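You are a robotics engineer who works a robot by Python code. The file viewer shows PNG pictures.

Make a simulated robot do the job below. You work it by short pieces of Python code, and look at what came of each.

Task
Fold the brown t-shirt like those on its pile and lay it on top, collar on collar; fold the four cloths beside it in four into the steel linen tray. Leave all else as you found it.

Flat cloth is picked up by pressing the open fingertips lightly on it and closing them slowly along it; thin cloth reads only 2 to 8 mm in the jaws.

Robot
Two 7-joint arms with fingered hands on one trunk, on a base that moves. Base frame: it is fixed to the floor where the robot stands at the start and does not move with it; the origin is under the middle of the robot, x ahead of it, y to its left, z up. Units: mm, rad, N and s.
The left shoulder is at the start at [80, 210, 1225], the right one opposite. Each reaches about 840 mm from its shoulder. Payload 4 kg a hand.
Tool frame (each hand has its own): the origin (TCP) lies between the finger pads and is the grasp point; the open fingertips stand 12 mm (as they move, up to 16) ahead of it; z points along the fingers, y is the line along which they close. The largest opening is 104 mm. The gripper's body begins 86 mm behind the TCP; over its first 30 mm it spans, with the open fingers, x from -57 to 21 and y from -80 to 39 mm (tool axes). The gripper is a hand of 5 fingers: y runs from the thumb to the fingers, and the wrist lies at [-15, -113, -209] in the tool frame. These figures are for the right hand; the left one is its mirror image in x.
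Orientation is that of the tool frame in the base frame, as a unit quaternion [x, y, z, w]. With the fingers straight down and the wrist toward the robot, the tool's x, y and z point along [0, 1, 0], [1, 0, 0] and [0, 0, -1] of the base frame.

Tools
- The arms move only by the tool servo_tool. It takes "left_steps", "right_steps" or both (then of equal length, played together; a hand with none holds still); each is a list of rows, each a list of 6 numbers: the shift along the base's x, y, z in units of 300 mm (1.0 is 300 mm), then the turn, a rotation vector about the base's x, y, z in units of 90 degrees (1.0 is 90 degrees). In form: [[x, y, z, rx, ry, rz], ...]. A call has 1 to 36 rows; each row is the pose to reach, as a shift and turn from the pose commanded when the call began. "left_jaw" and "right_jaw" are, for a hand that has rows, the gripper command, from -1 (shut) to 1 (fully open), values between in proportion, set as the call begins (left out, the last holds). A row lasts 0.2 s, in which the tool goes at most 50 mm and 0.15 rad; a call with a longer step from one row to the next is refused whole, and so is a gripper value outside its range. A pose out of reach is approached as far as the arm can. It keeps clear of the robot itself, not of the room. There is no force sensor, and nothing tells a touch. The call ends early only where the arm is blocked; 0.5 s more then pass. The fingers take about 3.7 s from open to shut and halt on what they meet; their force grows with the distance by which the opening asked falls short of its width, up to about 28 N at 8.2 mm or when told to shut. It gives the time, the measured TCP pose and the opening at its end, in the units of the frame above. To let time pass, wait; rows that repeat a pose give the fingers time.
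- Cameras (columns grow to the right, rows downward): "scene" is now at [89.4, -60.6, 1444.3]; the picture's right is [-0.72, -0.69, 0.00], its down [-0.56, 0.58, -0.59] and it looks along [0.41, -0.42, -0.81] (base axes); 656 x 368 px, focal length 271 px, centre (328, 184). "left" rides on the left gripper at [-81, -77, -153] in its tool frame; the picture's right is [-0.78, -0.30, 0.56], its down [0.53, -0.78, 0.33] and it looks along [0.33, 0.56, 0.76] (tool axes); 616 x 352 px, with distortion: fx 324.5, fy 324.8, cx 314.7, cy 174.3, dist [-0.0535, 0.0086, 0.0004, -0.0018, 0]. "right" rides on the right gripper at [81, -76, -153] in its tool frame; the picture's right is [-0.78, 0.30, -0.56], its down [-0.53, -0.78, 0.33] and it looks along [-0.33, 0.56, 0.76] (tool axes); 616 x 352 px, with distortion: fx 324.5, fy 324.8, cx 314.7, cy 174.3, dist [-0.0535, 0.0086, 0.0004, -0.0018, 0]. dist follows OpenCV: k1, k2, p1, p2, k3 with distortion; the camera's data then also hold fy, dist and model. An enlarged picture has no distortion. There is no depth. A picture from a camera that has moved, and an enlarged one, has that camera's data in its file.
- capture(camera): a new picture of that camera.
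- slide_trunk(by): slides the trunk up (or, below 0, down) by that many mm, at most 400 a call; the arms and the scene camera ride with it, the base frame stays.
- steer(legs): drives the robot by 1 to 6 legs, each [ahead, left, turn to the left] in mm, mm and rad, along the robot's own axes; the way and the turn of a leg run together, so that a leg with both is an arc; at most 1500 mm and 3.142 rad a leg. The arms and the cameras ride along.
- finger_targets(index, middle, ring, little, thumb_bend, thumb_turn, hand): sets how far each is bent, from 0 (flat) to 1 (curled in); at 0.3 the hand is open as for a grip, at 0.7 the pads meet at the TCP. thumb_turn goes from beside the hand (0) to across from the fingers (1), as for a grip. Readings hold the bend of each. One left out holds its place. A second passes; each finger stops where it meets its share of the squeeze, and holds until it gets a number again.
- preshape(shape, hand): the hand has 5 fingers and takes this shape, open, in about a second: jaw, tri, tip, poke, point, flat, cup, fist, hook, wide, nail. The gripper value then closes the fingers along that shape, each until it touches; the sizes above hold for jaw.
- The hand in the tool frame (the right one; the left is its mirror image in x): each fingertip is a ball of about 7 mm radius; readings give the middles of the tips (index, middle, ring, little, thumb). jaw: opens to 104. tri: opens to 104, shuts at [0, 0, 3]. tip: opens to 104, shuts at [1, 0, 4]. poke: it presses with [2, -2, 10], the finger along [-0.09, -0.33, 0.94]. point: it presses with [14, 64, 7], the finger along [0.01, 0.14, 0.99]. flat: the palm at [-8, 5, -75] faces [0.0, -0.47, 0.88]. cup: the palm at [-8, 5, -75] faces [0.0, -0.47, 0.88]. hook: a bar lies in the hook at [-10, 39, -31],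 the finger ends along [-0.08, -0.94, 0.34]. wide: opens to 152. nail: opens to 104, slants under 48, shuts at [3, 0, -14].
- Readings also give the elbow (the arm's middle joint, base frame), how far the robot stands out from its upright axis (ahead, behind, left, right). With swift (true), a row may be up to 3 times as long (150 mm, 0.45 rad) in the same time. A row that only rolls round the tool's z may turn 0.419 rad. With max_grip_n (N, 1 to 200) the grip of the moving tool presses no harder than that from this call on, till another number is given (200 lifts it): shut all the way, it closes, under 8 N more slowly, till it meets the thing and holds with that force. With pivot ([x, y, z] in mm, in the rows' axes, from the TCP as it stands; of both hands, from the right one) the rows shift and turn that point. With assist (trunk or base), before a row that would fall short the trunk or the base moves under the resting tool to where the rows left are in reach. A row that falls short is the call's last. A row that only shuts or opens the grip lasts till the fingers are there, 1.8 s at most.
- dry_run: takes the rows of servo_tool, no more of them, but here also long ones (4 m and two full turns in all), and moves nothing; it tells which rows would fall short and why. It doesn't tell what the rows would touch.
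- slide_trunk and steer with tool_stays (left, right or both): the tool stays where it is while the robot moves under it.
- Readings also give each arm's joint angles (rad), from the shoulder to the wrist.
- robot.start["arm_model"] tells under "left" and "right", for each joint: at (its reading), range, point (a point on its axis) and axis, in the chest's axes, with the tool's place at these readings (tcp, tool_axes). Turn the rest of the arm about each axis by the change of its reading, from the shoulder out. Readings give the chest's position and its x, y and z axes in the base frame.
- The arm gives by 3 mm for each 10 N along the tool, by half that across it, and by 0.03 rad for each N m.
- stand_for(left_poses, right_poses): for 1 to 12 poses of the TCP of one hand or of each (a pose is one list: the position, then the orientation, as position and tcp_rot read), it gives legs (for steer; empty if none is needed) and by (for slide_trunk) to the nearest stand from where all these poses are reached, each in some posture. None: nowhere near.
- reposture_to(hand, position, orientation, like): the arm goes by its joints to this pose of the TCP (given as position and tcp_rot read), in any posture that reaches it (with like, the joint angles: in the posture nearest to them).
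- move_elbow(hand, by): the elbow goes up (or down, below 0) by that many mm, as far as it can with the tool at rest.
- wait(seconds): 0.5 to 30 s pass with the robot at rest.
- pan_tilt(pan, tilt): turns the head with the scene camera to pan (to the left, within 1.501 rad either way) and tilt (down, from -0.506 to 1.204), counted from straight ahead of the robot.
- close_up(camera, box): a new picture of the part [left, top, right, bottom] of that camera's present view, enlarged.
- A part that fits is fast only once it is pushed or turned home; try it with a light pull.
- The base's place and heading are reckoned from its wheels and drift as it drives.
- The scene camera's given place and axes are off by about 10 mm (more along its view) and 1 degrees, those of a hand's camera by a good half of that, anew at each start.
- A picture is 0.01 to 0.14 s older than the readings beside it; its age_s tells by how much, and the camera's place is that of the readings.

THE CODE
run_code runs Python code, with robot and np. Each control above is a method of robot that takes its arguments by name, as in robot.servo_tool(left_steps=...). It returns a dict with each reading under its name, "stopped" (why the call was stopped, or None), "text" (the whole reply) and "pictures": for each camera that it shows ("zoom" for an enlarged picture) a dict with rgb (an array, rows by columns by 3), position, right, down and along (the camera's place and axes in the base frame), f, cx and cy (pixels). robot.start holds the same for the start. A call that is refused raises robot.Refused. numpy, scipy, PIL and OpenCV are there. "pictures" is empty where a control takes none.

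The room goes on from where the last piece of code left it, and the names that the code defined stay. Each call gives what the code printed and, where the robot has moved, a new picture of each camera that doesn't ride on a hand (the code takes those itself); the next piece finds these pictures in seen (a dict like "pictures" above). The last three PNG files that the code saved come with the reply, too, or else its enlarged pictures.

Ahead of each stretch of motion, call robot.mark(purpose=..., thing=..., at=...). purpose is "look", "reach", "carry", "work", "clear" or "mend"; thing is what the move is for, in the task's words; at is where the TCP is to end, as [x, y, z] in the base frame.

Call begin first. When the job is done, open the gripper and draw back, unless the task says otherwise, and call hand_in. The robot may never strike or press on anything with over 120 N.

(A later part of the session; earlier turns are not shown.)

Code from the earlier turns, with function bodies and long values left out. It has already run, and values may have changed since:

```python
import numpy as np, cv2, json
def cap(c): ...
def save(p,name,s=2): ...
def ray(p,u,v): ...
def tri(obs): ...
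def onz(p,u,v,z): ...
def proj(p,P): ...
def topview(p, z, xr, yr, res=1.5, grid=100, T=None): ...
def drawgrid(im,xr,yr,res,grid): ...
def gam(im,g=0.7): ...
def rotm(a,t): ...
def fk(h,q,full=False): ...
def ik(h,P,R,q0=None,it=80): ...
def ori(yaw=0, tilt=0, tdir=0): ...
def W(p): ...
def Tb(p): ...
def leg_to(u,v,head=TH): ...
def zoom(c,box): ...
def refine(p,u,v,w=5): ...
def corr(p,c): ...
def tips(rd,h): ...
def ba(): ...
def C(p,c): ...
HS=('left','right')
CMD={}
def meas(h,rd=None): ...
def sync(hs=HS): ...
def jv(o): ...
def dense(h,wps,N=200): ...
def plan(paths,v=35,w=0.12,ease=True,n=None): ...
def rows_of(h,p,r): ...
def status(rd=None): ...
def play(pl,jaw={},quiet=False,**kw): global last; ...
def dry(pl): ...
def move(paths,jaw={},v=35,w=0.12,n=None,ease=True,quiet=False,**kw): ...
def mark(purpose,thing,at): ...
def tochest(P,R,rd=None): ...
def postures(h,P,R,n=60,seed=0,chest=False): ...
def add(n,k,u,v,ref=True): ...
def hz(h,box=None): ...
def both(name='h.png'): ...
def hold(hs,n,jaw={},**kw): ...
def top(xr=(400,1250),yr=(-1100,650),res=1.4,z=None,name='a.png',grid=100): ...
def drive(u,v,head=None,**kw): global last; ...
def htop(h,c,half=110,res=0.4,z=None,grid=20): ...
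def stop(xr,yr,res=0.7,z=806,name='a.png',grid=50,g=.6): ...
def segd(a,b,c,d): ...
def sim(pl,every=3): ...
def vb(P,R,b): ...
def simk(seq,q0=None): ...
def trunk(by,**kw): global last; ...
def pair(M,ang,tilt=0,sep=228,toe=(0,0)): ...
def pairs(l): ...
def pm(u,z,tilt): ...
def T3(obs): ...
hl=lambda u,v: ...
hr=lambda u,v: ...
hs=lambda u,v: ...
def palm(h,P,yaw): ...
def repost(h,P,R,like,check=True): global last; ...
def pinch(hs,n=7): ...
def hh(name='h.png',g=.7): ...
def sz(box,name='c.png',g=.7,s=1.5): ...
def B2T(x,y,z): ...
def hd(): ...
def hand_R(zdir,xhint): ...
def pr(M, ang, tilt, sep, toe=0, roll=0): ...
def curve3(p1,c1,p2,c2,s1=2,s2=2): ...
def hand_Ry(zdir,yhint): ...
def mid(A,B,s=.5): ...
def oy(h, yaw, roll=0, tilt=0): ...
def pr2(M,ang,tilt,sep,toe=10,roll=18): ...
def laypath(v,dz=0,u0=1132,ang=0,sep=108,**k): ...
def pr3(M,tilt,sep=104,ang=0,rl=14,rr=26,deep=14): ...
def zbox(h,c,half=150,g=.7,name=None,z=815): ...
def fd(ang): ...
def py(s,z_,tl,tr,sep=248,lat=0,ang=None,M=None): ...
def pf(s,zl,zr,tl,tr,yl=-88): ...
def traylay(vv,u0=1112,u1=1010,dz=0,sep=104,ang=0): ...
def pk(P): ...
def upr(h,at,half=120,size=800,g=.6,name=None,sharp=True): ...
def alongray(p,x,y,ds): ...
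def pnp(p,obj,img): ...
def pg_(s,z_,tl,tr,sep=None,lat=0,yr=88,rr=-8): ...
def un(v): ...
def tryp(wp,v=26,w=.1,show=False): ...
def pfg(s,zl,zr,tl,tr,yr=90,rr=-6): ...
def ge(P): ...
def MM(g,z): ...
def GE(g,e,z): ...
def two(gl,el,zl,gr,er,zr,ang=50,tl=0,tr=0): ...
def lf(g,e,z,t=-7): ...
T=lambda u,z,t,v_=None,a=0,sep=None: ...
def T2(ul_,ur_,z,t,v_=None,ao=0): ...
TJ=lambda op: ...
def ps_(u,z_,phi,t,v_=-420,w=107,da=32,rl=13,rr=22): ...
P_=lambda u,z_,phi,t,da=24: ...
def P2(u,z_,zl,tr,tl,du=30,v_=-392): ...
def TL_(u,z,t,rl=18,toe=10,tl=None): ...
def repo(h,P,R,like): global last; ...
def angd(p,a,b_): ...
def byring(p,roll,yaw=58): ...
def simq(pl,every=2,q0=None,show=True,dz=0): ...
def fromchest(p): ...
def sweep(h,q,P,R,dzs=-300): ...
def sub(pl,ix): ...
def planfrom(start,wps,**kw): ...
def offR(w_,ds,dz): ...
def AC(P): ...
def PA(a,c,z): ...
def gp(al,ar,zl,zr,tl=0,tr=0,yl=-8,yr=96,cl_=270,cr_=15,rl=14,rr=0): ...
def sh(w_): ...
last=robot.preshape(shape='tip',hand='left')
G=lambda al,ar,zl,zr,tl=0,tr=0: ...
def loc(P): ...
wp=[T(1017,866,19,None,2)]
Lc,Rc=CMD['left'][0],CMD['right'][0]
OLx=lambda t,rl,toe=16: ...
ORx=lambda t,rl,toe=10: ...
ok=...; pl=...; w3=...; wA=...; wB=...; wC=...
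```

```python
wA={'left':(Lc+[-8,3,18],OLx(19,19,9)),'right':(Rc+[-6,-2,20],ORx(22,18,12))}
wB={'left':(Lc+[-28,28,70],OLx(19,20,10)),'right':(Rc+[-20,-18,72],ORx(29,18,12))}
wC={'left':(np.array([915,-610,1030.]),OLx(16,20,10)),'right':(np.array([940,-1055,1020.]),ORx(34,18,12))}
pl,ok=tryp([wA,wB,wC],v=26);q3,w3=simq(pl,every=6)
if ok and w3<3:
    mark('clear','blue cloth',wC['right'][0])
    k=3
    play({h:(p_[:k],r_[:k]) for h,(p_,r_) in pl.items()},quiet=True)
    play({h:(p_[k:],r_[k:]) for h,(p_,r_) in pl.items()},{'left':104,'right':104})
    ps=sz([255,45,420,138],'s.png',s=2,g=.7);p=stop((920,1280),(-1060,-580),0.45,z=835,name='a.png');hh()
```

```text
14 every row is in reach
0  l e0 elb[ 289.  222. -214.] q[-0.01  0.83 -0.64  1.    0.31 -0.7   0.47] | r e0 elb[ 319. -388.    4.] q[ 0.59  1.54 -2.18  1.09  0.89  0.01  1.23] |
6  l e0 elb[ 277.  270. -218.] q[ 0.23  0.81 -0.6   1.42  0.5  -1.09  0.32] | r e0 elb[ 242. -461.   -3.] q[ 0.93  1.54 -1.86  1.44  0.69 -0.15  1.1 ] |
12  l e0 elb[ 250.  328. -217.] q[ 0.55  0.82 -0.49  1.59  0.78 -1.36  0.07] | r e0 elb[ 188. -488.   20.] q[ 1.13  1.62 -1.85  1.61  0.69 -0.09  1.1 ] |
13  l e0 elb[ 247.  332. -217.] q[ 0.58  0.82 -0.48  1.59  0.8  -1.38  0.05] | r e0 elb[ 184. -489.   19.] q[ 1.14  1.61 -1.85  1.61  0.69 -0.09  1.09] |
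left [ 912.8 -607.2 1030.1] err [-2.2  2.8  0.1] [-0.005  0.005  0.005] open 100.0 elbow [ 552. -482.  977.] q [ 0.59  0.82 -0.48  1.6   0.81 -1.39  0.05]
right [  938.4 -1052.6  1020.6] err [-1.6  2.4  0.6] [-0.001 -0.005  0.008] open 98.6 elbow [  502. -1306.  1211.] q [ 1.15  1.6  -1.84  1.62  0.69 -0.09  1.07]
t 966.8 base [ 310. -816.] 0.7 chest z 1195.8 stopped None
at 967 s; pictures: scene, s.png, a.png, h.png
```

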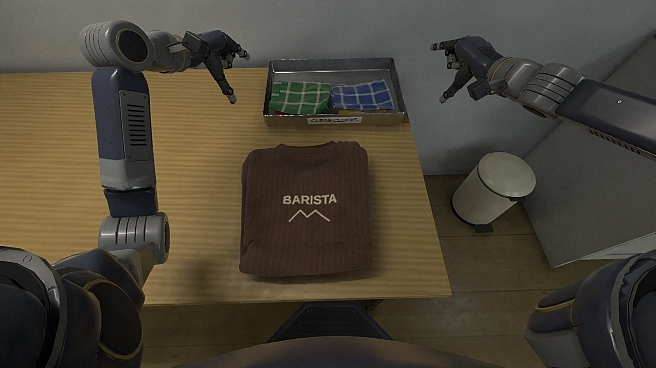

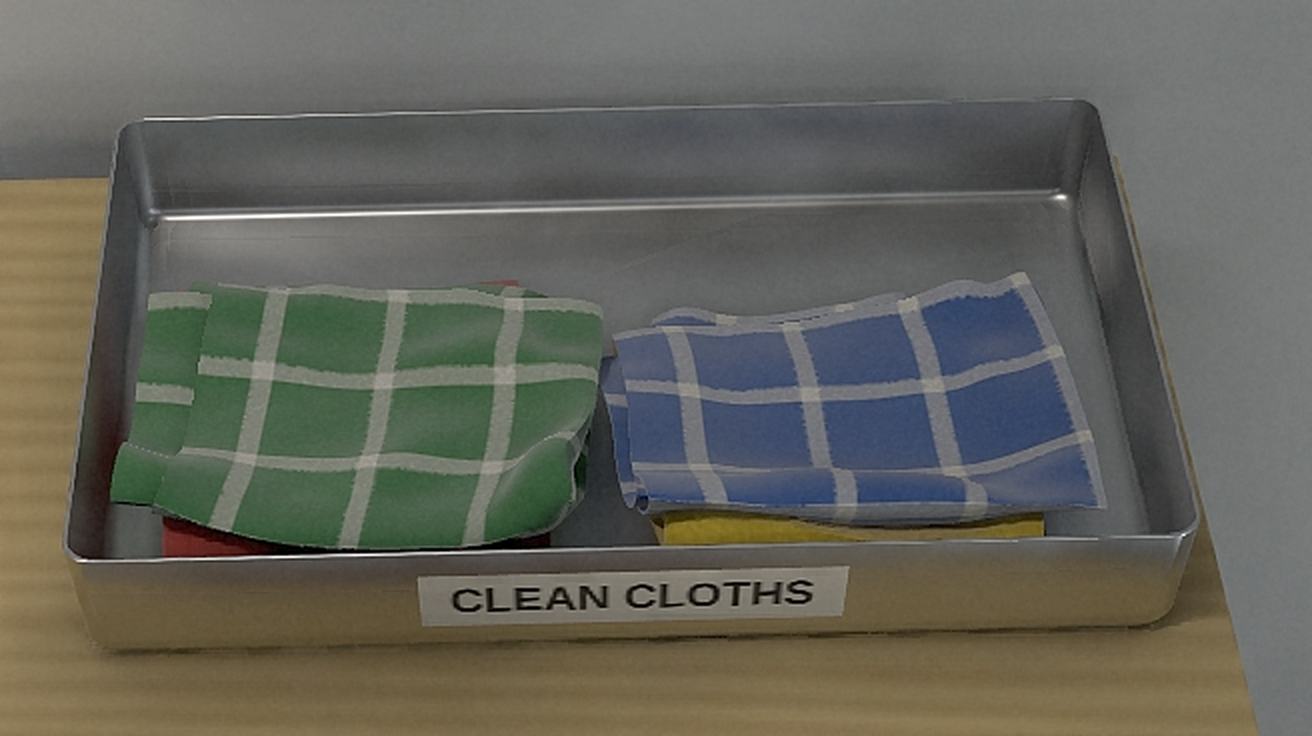

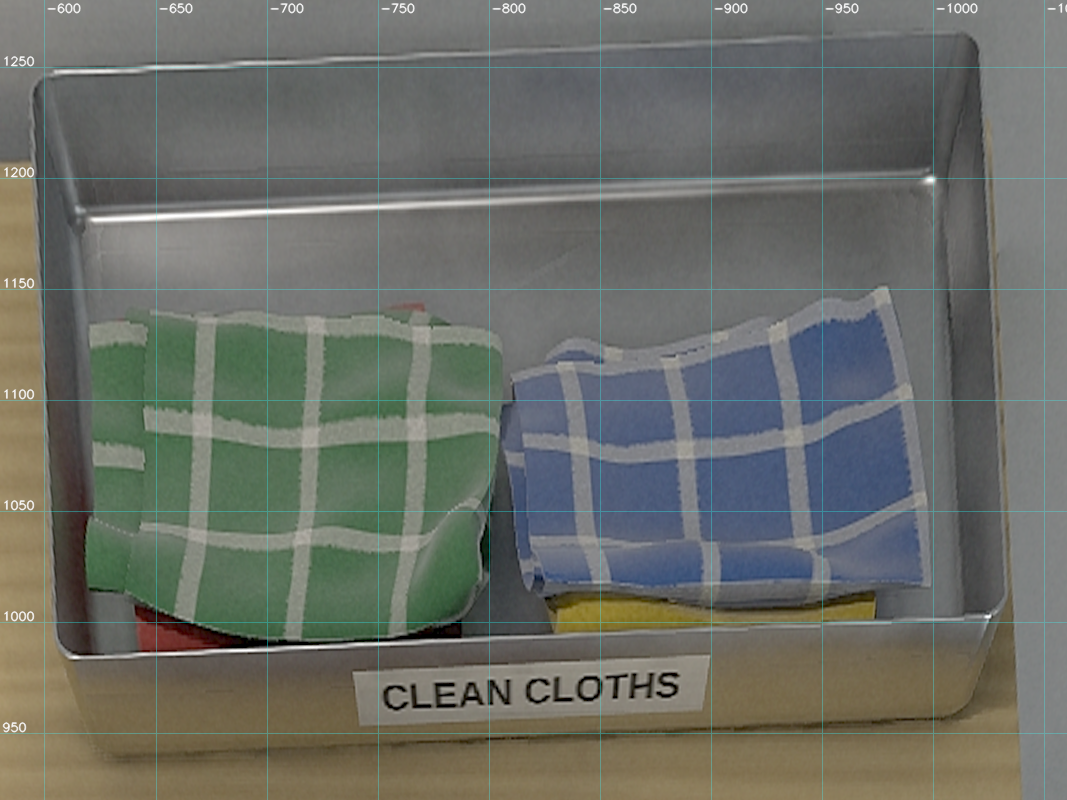

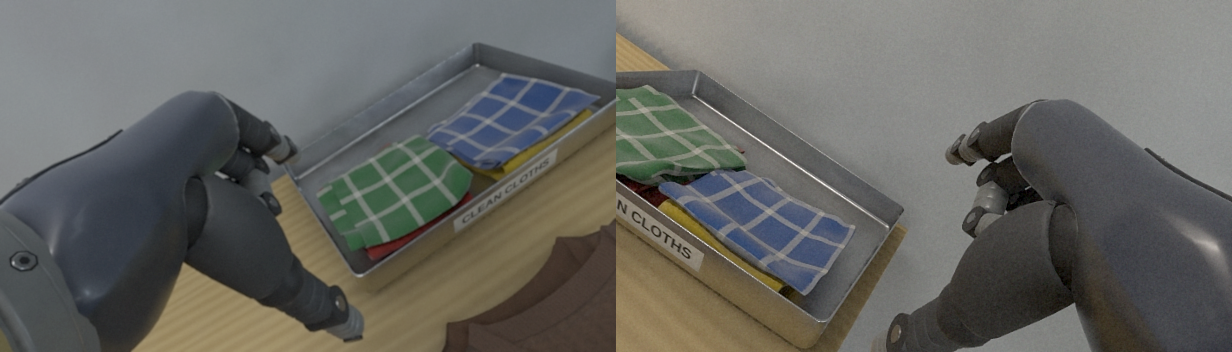

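```python
Ru=upr('right',[1070,-890,830],130,size=1000,name='r.png',g=.6)
Lu=upr('left',[1065,-790,830],190,size=1100,name='l.png',g=.6)
ps=sz([200,130,420,290],'s.png',s=2,g=.55)
```

```text
at 967 s; pictures: r.png, l.png, s.png
```

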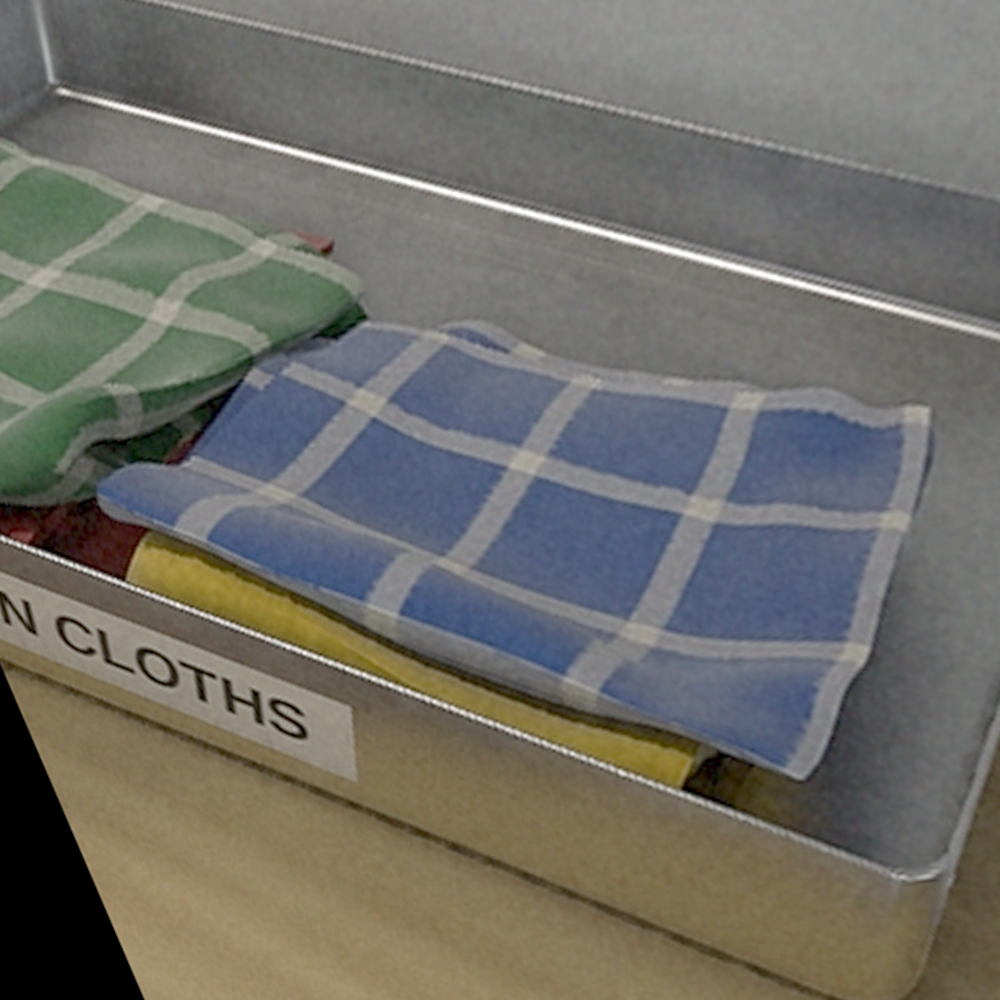

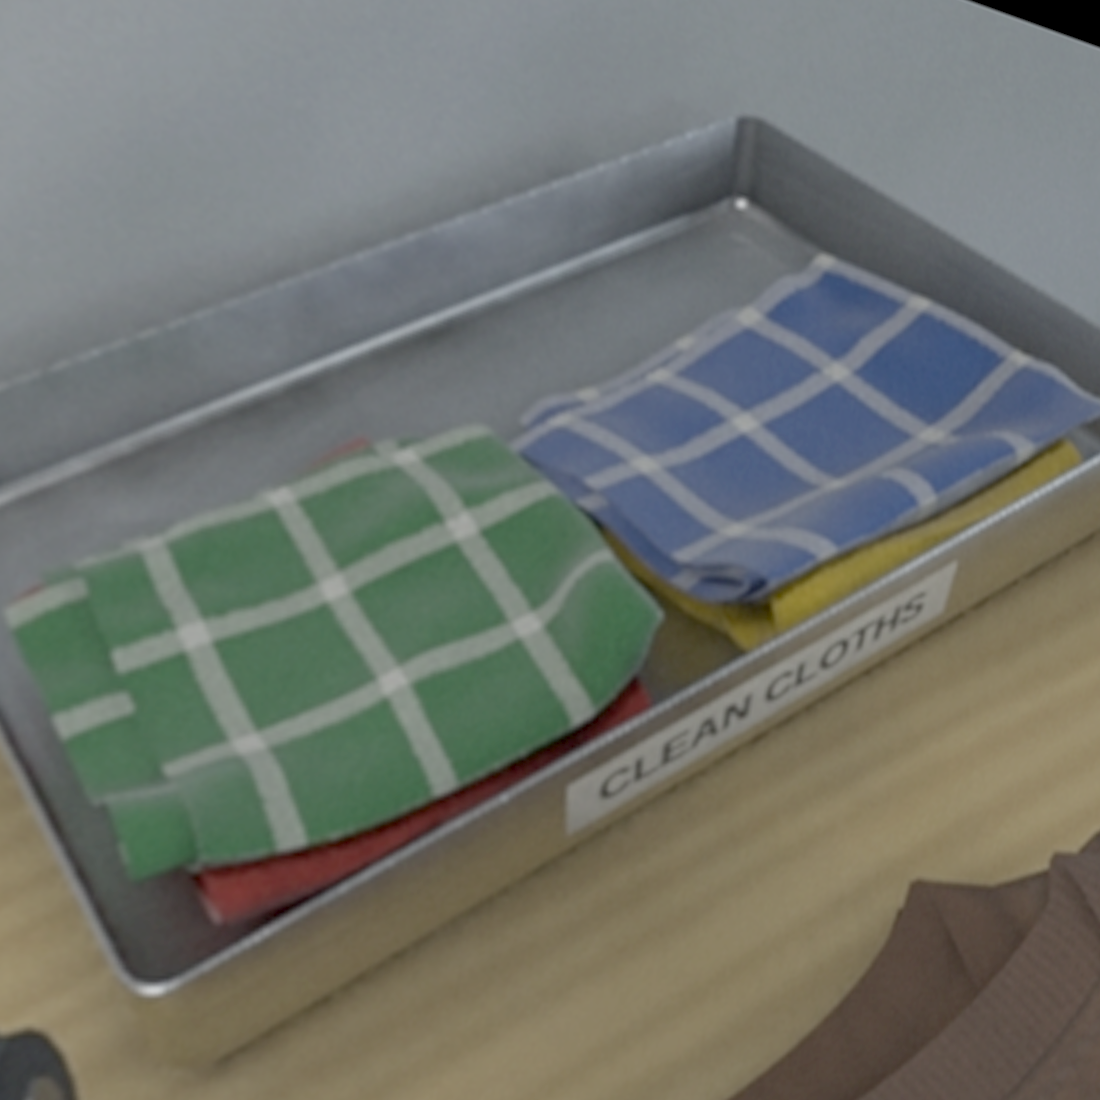

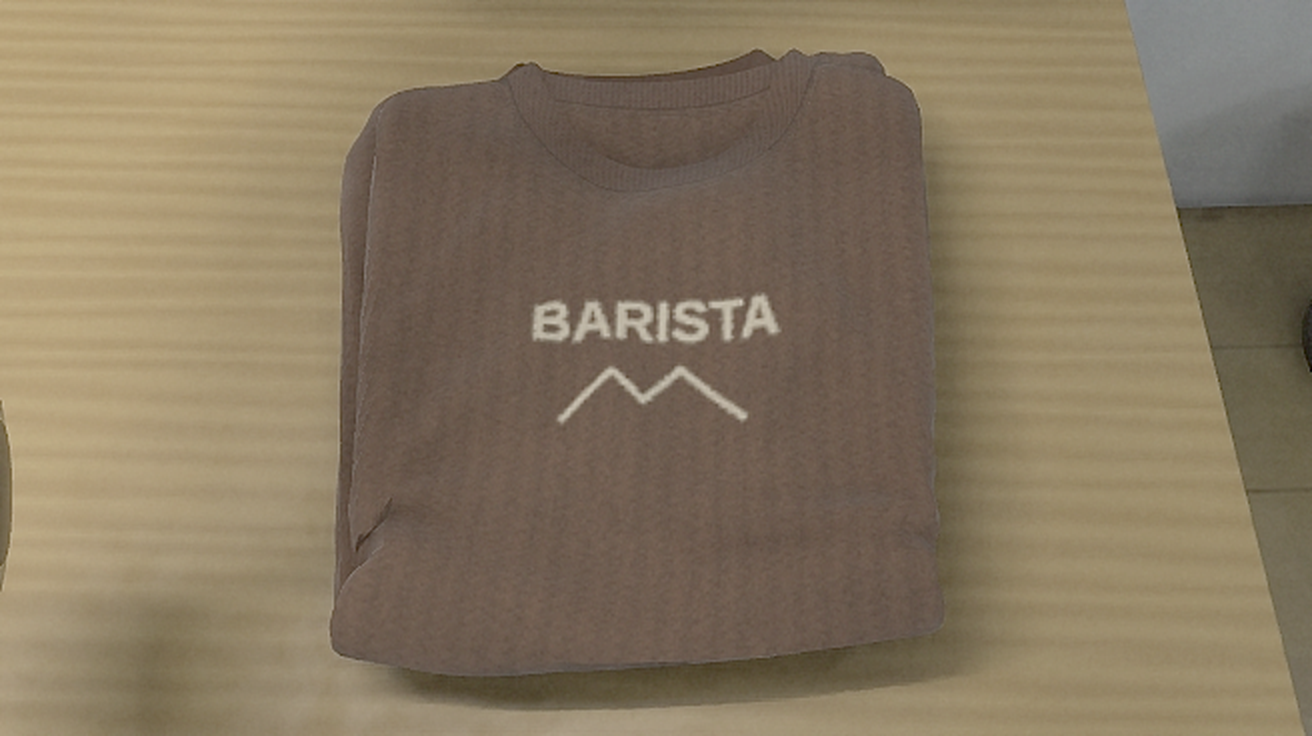

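Request:
hand_in()

```text
Handed in.
```

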